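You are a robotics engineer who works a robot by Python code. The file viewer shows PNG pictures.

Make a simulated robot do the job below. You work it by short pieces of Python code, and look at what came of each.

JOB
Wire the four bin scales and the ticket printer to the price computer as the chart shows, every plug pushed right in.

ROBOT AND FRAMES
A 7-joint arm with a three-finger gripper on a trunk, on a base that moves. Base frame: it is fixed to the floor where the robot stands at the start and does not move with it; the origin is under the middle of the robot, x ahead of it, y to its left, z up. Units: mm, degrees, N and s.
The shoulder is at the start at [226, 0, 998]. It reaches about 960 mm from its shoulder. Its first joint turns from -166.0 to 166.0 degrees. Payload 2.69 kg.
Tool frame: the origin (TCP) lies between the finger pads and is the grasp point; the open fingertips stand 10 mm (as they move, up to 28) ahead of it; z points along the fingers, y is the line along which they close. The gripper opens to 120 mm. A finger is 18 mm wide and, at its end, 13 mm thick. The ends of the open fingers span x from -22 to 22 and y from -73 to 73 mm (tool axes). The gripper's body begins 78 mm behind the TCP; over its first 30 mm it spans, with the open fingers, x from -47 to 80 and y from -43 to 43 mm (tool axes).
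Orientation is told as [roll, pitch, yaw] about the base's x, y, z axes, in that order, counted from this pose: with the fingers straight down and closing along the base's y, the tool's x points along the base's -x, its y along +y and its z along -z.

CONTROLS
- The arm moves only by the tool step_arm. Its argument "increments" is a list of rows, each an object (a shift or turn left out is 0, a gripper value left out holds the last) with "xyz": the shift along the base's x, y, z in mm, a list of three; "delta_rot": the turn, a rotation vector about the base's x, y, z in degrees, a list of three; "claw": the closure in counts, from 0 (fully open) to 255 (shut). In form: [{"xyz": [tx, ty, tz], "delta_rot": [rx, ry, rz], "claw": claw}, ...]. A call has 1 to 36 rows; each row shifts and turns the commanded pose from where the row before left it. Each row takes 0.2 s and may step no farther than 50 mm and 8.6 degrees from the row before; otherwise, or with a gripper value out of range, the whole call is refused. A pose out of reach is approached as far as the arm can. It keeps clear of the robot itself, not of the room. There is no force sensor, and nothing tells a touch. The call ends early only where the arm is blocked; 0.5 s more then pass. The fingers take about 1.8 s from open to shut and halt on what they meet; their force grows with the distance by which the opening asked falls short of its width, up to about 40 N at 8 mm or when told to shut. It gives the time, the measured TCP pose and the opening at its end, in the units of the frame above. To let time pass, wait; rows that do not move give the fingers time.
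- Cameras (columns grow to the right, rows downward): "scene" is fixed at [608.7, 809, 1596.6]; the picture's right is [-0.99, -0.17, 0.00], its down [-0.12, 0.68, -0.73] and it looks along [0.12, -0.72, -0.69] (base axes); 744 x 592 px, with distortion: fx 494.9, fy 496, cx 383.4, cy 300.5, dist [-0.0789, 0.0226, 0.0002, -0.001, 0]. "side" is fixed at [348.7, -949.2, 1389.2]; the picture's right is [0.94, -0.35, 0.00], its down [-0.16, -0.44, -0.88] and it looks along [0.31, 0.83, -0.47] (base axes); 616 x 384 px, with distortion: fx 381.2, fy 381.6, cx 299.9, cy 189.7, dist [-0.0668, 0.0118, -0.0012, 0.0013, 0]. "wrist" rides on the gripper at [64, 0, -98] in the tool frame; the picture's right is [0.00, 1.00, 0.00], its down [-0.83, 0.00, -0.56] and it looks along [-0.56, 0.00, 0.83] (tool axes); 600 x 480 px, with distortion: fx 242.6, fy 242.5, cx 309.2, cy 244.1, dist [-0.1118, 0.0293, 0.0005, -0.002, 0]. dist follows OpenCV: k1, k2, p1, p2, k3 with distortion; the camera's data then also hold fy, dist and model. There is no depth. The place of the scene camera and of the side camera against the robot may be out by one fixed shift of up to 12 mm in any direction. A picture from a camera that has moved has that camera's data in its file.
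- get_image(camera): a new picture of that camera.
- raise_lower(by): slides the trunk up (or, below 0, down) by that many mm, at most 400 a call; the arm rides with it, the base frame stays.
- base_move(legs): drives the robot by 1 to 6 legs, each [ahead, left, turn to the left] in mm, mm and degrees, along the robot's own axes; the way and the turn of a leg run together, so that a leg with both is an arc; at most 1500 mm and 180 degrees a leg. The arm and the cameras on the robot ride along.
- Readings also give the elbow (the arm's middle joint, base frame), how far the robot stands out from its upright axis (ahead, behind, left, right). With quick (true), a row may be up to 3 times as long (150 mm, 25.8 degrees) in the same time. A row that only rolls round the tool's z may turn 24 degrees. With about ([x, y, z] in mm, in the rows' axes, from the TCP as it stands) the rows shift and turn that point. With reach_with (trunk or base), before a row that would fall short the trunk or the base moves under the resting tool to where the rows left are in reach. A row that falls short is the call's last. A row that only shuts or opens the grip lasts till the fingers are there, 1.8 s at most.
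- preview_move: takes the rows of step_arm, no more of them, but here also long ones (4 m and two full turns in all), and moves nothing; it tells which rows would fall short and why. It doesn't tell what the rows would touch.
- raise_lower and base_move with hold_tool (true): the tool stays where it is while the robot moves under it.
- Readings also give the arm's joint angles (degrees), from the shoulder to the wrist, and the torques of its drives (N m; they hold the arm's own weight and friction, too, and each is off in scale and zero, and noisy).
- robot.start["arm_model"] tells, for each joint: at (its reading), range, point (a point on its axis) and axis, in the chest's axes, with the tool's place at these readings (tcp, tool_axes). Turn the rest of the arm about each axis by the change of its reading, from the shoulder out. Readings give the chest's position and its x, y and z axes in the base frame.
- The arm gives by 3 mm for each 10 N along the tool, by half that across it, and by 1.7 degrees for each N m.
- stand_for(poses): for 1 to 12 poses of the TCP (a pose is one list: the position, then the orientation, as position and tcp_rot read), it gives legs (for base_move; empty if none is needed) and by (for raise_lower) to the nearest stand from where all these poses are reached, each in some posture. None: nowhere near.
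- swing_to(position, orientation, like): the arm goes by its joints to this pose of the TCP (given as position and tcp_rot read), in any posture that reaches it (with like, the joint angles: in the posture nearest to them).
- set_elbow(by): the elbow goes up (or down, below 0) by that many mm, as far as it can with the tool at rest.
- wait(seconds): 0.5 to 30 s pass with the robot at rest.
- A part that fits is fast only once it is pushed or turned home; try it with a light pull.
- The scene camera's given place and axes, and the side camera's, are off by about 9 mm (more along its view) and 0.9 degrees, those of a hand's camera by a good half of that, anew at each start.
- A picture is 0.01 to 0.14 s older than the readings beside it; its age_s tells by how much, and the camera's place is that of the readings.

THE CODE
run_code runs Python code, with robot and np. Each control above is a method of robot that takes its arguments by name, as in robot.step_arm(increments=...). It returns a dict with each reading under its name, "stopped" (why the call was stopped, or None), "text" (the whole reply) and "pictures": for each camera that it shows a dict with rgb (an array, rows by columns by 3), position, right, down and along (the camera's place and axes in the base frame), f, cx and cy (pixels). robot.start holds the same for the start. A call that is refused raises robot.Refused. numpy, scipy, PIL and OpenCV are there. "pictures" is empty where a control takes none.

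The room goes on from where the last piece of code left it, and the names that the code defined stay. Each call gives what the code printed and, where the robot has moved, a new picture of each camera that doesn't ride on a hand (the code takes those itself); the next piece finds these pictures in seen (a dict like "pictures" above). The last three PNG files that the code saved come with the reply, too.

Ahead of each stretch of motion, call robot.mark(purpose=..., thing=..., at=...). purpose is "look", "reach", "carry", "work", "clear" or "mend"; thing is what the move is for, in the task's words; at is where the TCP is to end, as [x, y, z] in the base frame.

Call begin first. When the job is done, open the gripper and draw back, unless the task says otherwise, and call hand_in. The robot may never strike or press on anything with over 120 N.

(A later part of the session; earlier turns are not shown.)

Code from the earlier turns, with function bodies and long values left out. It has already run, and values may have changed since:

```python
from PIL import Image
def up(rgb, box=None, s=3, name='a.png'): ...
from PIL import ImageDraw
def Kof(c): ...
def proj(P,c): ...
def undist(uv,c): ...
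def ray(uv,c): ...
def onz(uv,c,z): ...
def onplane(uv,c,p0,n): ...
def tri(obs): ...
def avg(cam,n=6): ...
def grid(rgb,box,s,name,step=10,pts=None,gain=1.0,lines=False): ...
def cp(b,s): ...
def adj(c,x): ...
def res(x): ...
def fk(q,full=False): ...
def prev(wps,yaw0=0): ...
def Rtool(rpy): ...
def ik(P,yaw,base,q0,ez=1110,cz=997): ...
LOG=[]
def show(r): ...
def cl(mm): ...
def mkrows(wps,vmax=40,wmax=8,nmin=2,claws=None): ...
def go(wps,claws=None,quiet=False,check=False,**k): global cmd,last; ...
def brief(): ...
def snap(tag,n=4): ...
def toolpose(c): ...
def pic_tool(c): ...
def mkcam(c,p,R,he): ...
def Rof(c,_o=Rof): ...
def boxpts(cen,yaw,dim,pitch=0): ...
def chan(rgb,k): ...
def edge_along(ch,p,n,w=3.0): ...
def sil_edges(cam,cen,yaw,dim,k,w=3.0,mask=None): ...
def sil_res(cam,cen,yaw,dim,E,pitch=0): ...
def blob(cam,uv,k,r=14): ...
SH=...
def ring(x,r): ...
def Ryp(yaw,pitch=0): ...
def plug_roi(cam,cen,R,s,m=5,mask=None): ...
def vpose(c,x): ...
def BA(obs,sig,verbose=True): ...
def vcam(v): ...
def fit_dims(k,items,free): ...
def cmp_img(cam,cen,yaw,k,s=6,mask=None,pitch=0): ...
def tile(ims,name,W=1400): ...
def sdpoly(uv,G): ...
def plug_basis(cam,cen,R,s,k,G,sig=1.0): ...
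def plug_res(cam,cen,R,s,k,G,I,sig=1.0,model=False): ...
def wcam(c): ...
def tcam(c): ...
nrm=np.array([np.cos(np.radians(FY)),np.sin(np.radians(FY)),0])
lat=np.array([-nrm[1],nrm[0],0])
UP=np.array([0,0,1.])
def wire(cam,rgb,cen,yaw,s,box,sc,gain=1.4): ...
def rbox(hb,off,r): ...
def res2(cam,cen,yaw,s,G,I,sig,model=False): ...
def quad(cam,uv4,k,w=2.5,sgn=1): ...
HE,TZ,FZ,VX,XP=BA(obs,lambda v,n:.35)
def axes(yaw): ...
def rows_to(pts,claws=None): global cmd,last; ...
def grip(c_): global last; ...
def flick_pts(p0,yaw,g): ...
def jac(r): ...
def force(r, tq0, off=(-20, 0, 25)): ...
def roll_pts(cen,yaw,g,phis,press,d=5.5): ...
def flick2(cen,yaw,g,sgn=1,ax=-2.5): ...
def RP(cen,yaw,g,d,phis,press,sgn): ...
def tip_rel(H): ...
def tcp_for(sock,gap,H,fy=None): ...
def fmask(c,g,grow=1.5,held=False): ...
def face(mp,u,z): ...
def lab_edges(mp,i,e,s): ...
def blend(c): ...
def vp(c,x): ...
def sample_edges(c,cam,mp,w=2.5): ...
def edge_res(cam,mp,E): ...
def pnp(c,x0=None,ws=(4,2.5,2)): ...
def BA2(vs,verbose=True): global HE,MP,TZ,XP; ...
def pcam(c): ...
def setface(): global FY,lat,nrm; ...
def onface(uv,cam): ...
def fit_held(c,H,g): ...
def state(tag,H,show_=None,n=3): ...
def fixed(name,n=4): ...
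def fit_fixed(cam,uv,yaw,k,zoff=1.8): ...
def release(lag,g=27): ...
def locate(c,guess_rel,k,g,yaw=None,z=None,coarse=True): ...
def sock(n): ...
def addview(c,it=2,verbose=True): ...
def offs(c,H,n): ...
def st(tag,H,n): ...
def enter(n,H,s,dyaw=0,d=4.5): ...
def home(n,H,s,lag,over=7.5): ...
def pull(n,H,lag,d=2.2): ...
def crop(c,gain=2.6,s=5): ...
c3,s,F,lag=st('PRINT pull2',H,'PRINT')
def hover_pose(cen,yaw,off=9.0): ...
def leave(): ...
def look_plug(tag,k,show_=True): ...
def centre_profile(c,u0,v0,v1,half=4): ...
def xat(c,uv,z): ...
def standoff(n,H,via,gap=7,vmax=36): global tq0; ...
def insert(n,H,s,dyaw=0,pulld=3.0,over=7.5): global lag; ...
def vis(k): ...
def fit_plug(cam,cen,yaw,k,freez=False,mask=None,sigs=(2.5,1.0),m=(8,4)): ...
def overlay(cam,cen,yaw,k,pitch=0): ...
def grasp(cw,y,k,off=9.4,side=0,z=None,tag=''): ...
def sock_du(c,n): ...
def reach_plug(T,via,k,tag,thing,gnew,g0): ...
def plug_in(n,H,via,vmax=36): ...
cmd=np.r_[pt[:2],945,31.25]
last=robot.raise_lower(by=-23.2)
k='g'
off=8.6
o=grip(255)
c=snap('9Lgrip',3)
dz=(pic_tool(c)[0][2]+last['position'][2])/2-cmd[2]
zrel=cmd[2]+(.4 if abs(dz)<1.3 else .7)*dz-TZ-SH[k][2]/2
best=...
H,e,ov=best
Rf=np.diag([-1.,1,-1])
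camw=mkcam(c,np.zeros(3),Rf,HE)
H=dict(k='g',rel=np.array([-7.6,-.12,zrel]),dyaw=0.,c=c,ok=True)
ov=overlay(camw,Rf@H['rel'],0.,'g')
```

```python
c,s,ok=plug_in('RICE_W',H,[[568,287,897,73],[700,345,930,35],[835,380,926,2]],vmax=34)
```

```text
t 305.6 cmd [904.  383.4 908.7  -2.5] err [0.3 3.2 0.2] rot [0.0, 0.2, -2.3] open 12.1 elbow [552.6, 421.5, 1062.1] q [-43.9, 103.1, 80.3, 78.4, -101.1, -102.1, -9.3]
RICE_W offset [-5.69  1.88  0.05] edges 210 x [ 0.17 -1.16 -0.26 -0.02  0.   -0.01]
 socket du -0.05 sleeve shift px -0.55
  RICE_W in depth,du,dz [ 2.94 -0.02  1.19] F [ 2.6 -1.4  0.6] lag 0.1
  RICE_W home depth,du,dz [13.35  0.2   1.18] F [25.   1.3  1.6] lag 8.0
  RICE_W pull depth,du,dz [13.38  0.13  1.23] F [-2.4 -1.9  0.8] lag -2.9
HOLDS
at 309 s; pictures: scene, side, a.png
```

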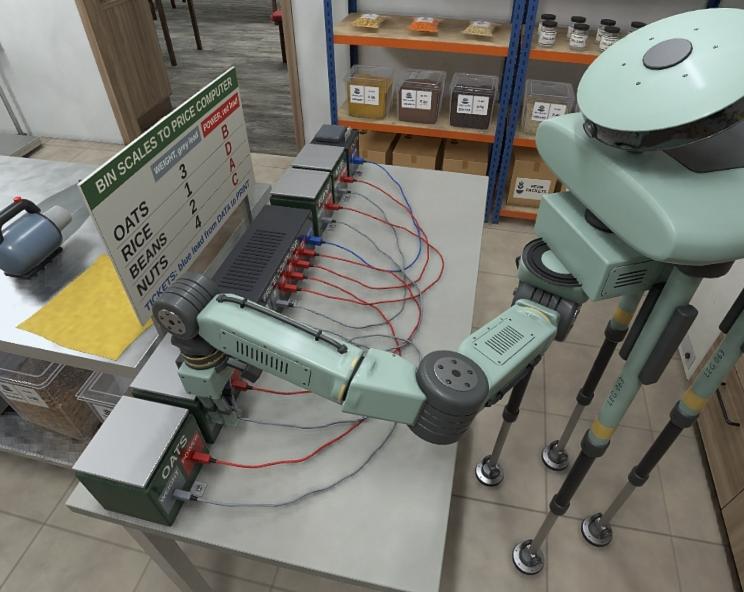

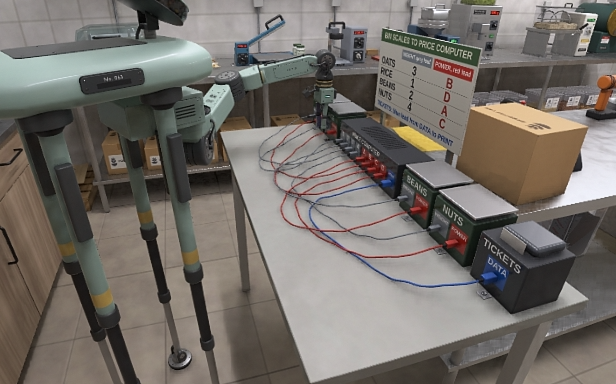

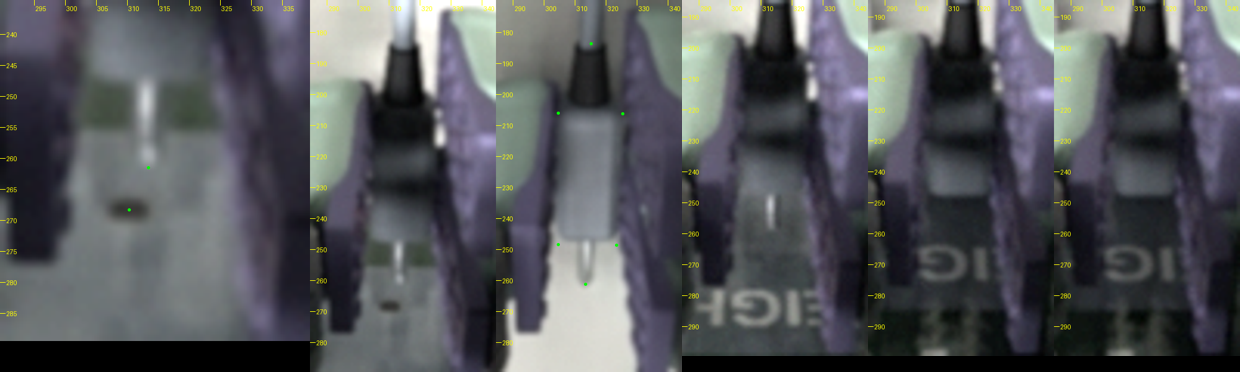

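```python
from scipy.ndimage import map_coordinates
ims=[]
for c_ in LOG:
    t=c_['tag']
    if t.endswith(' pull') and t.split()[0] in ('NUTS_W','4','3','OATS_W','2','BEANS_W','1','RICE_W'):
        n=t.split()[0]; cam=pcam(c_); S=sock(n)
        ds=np.arange(-5,5,.05); prof=[]
        g=c_['rgb'].astype(float).mean(2)
        for u in np.linspace(-3,3,7):
            P=S+np.outer(ds,nrm)+u*lat+6*UP; q=proj(P,cam); prof.append(map_coordinates(g,[q[:,1],q[:,0]],order=3))
        p=np.mean(prof,0); dp=np.gradient(p); i=np.argmin(dp[20:-20])+20
        print(n,'front edge at',round(ds[i],2),'contrast',round(p[i-25]-p[i+25],1))
        ims.append(grid(c_['rgb'],(295,230,335,290),4,None,gain=3,pts=proj([S+6*UP-6*lat,S+6*UP+6*lat],cam)))
tile(ims,'a.png')
```

```text
NUTS_W front edge at -0.8 contrast 14.7
4 front edge at -0.55 contrast 25.3
3 front edge at -0.85 contrast 25.5
OATS_W front edge at -0.6 contrast 25.0
2 front edge at -0.55 contrast 27.9
BEANS_W front edge at -0.8 contrast 21.2
1 front edge at -0.85 contrast 25.3
RICE_W front edge at -0.95 contrast 23.1
at 309 s; pictures: a.png
```

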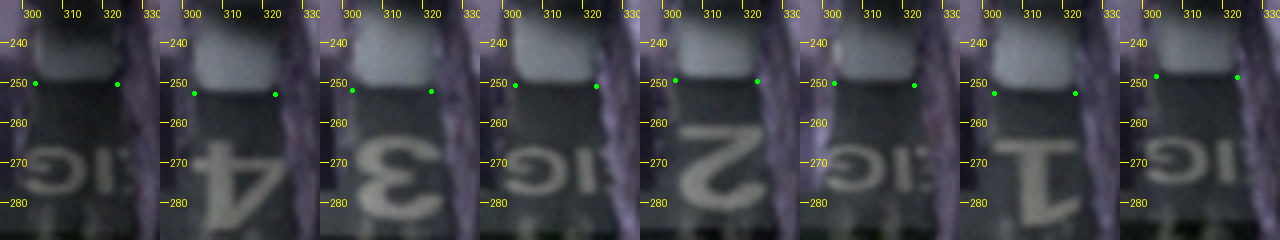

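```python
release(lag,23)
E=[705,400,1005,-2.5]
robot.mark(purpose='clear',thing='draw back from the wired scales',at=E[:3])
go(leave()+[[865,388,962,-2.5],E],claws=[(.55,0)],vmax=42,check=True)
if last['opening']<110: last=robot.wait(seconds=1.0); brief()
cn=fixed('scene',8); cs=fixed('side',8); cwr=snap('final',4)
grid(cn['rgb'],(130,130,490,540),2.8,'a.png',step=50,gain=1.15)
grid(cs['rgb'],(230,85,560,315),3.8,'b.png',step=50,gain=1.15)
grid(cwr['rgb'],(0,0,600,480),2,'c.png',step=100,gain=1.2)
```

```text
t 311.7 cmd [ 705.   400.  1005.    -2.5] err [1.8 1.4 0.4] rot [0.1, 0.0, -2.8] open 110.8 elbow [368.7, 440.6, 1116.8] q [-75.4, 110.7, 64.8, 103.5, -117.2, -107.8, -9.3]
at 312 s; pictures: scene, side, a.png, b.png, c.png
```

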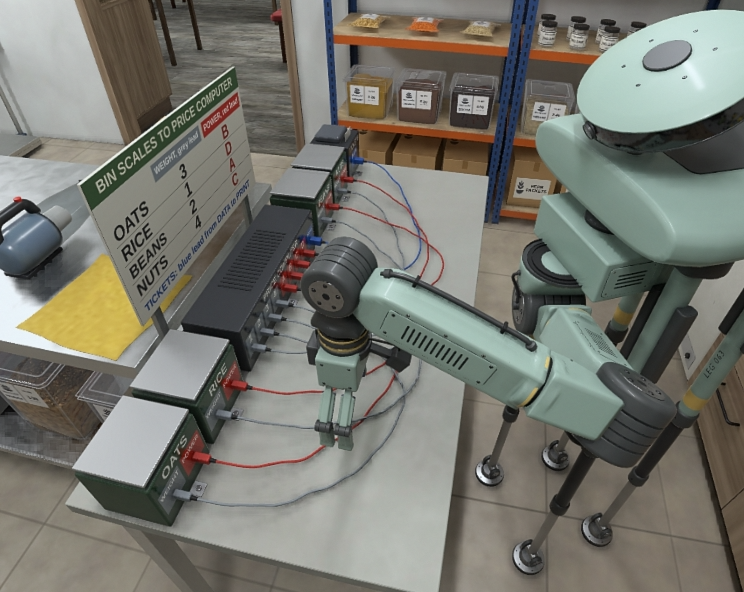

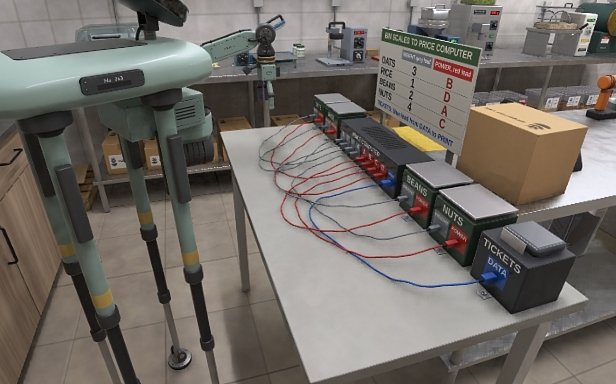

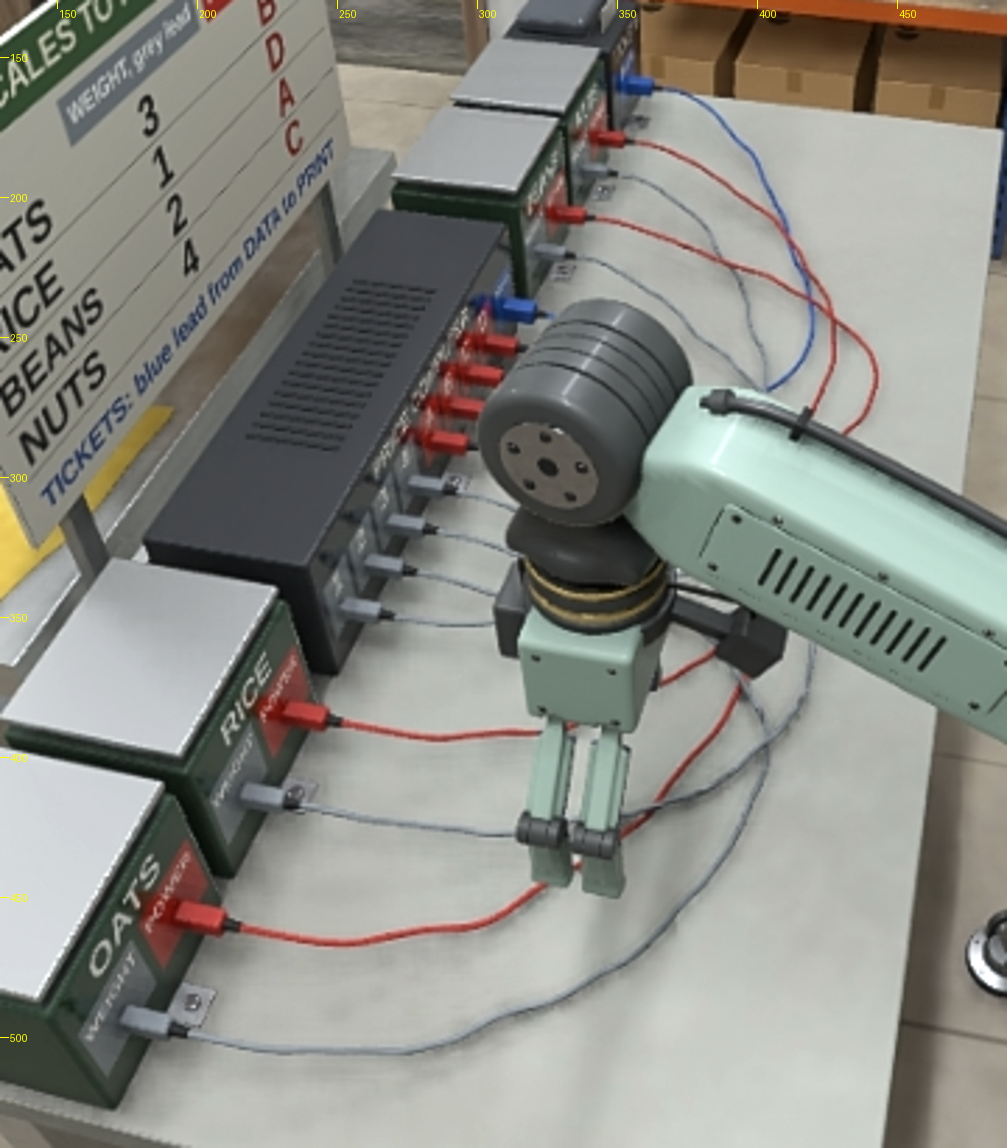

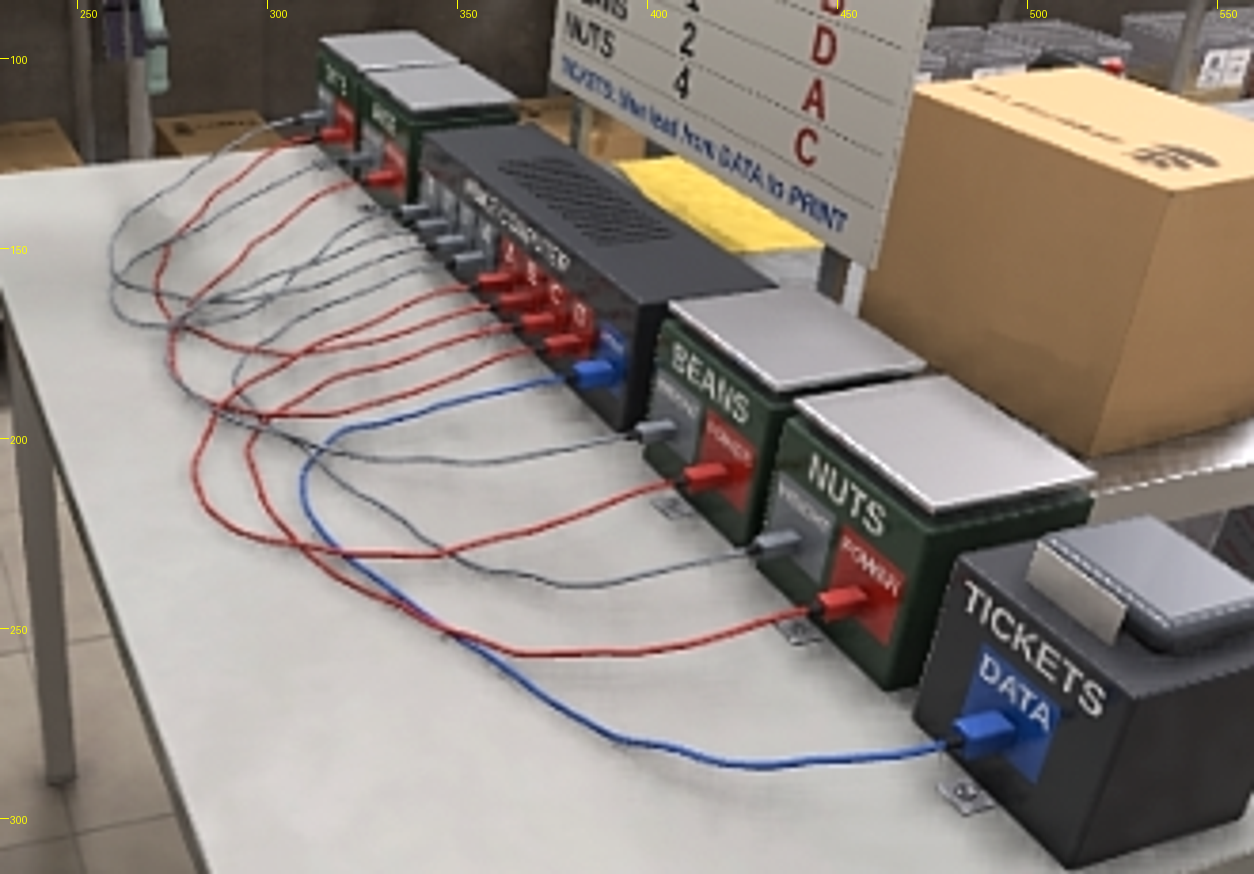

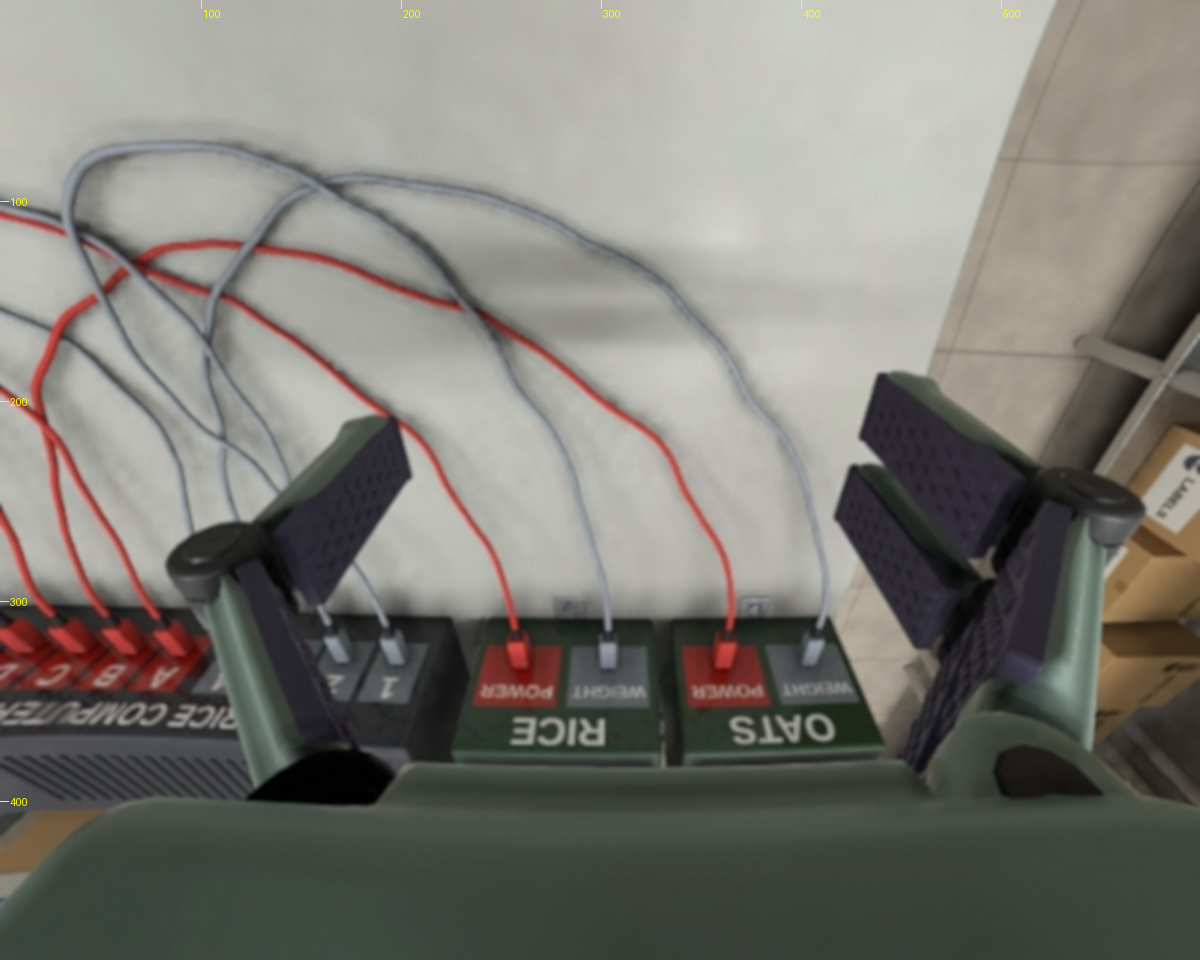

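```python
print(SH)
names=['OATS_W','OATS_P','RICE_W','RICE_P','1','2','3','4','A','B','C','D','PRINT','BEANS_W','BEANS_P','NUTS_W','NUTS_P','DATA']
ims=[]
for n in names:
    k='b' if n in('PRINT','DATA') else 'r' if (n in 'ABCD' or n.endswith('_P')) else 'g'
    cam=cn if names.index(n)<9 else cs
    S=sock(n); L,w,h=SH[k][:3]
    P=[S-d*nrm+u*lat+h/2*UP for d in(0,L) for u in(-w/2,w/2)]+[S-(L+12)*nrm]
    q=proj(P,cam); m=proj([S-16*nrm],cam)[0].astype(int)
    im=grid(cam['rgb'],(m[0]-20,m[1]-14,m[0]+20,m[1]+14),7,None,step=1000,gain=1.3,pts=q); ImageDraw.Draw(im).text((4,4),n,fill=(255,255,0)); ims.append(im)
W=Image.new('RGB',(280*5,196*4))
for i,im in enumerate(ims): W.paste(im,(280*(i%5),196*(i//5)))
W.save('a.png')
grid(cn['rgb'],(70,55,265,335),3.5,'b.png',step=1000,gain=1.2)
```

```text
{'b': array([28. , 16. , 16. , 12.5, 11.7,  8. ,  9.6,  4. ,  2.6,  2.1]), 'r': array([28. , 13. , 13. ,  9.5,  5.5,  5.5, 10. ,  4. ,  2.7,  2.1]), 'g': array([28. , 12. , 12. , 13.8,  3.5,  3.5, 10. ,  3.8,  2.6,  2. ]), 'bn': array([28. , 16. , 16. , 12.5,  7.8, 12. ,  9.6,  4. ,  2.6,  2.1]), 'bw': array([28. , 16. , 16. , 12.5, 11.7,  8. ,  9.6,  4. ,  2.6,  2.1])}
at 312 s; pictures: a.png, b.png
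```

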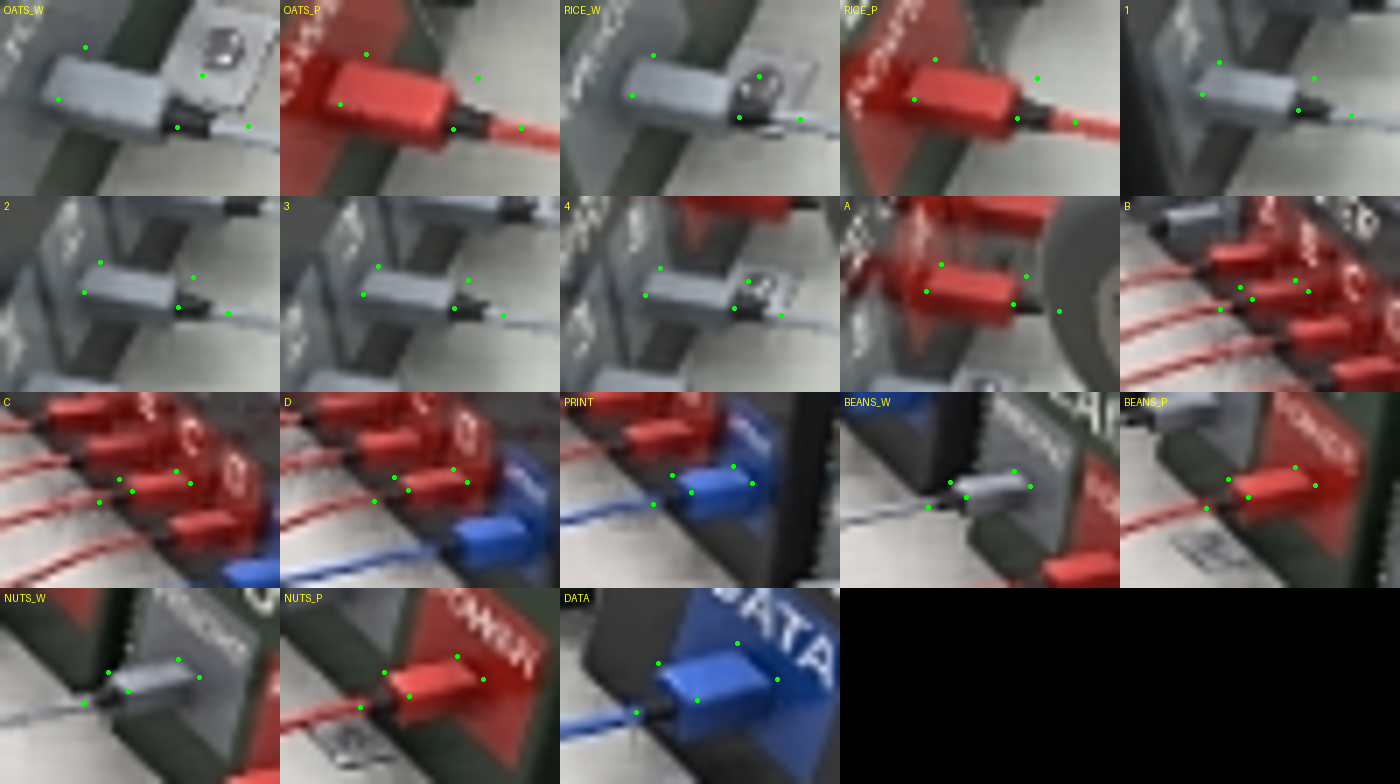

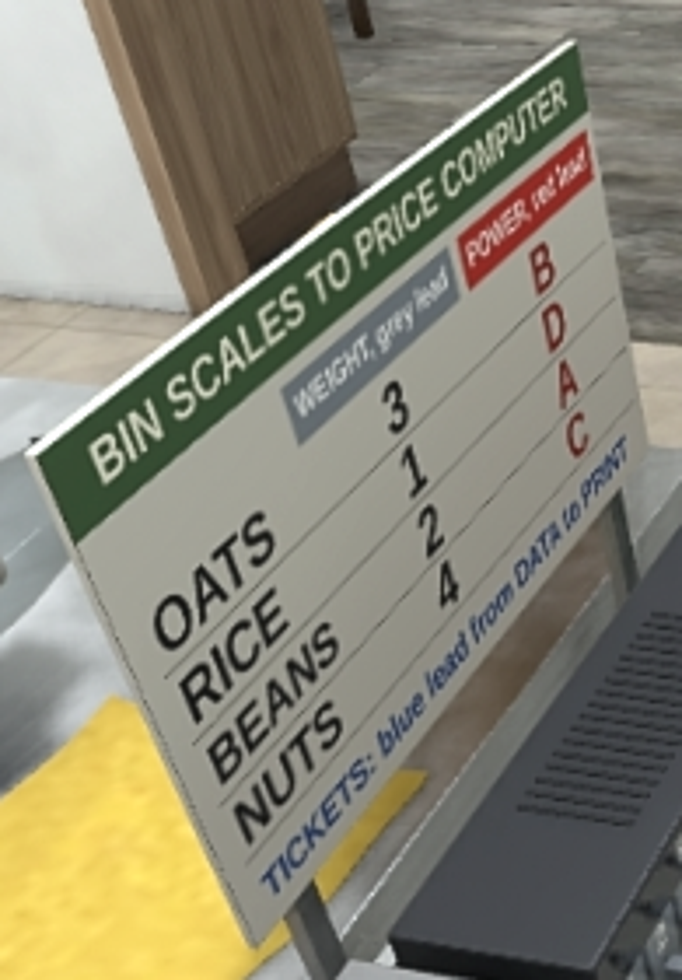

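Request:
hand_in()

```text
Handed in.
```

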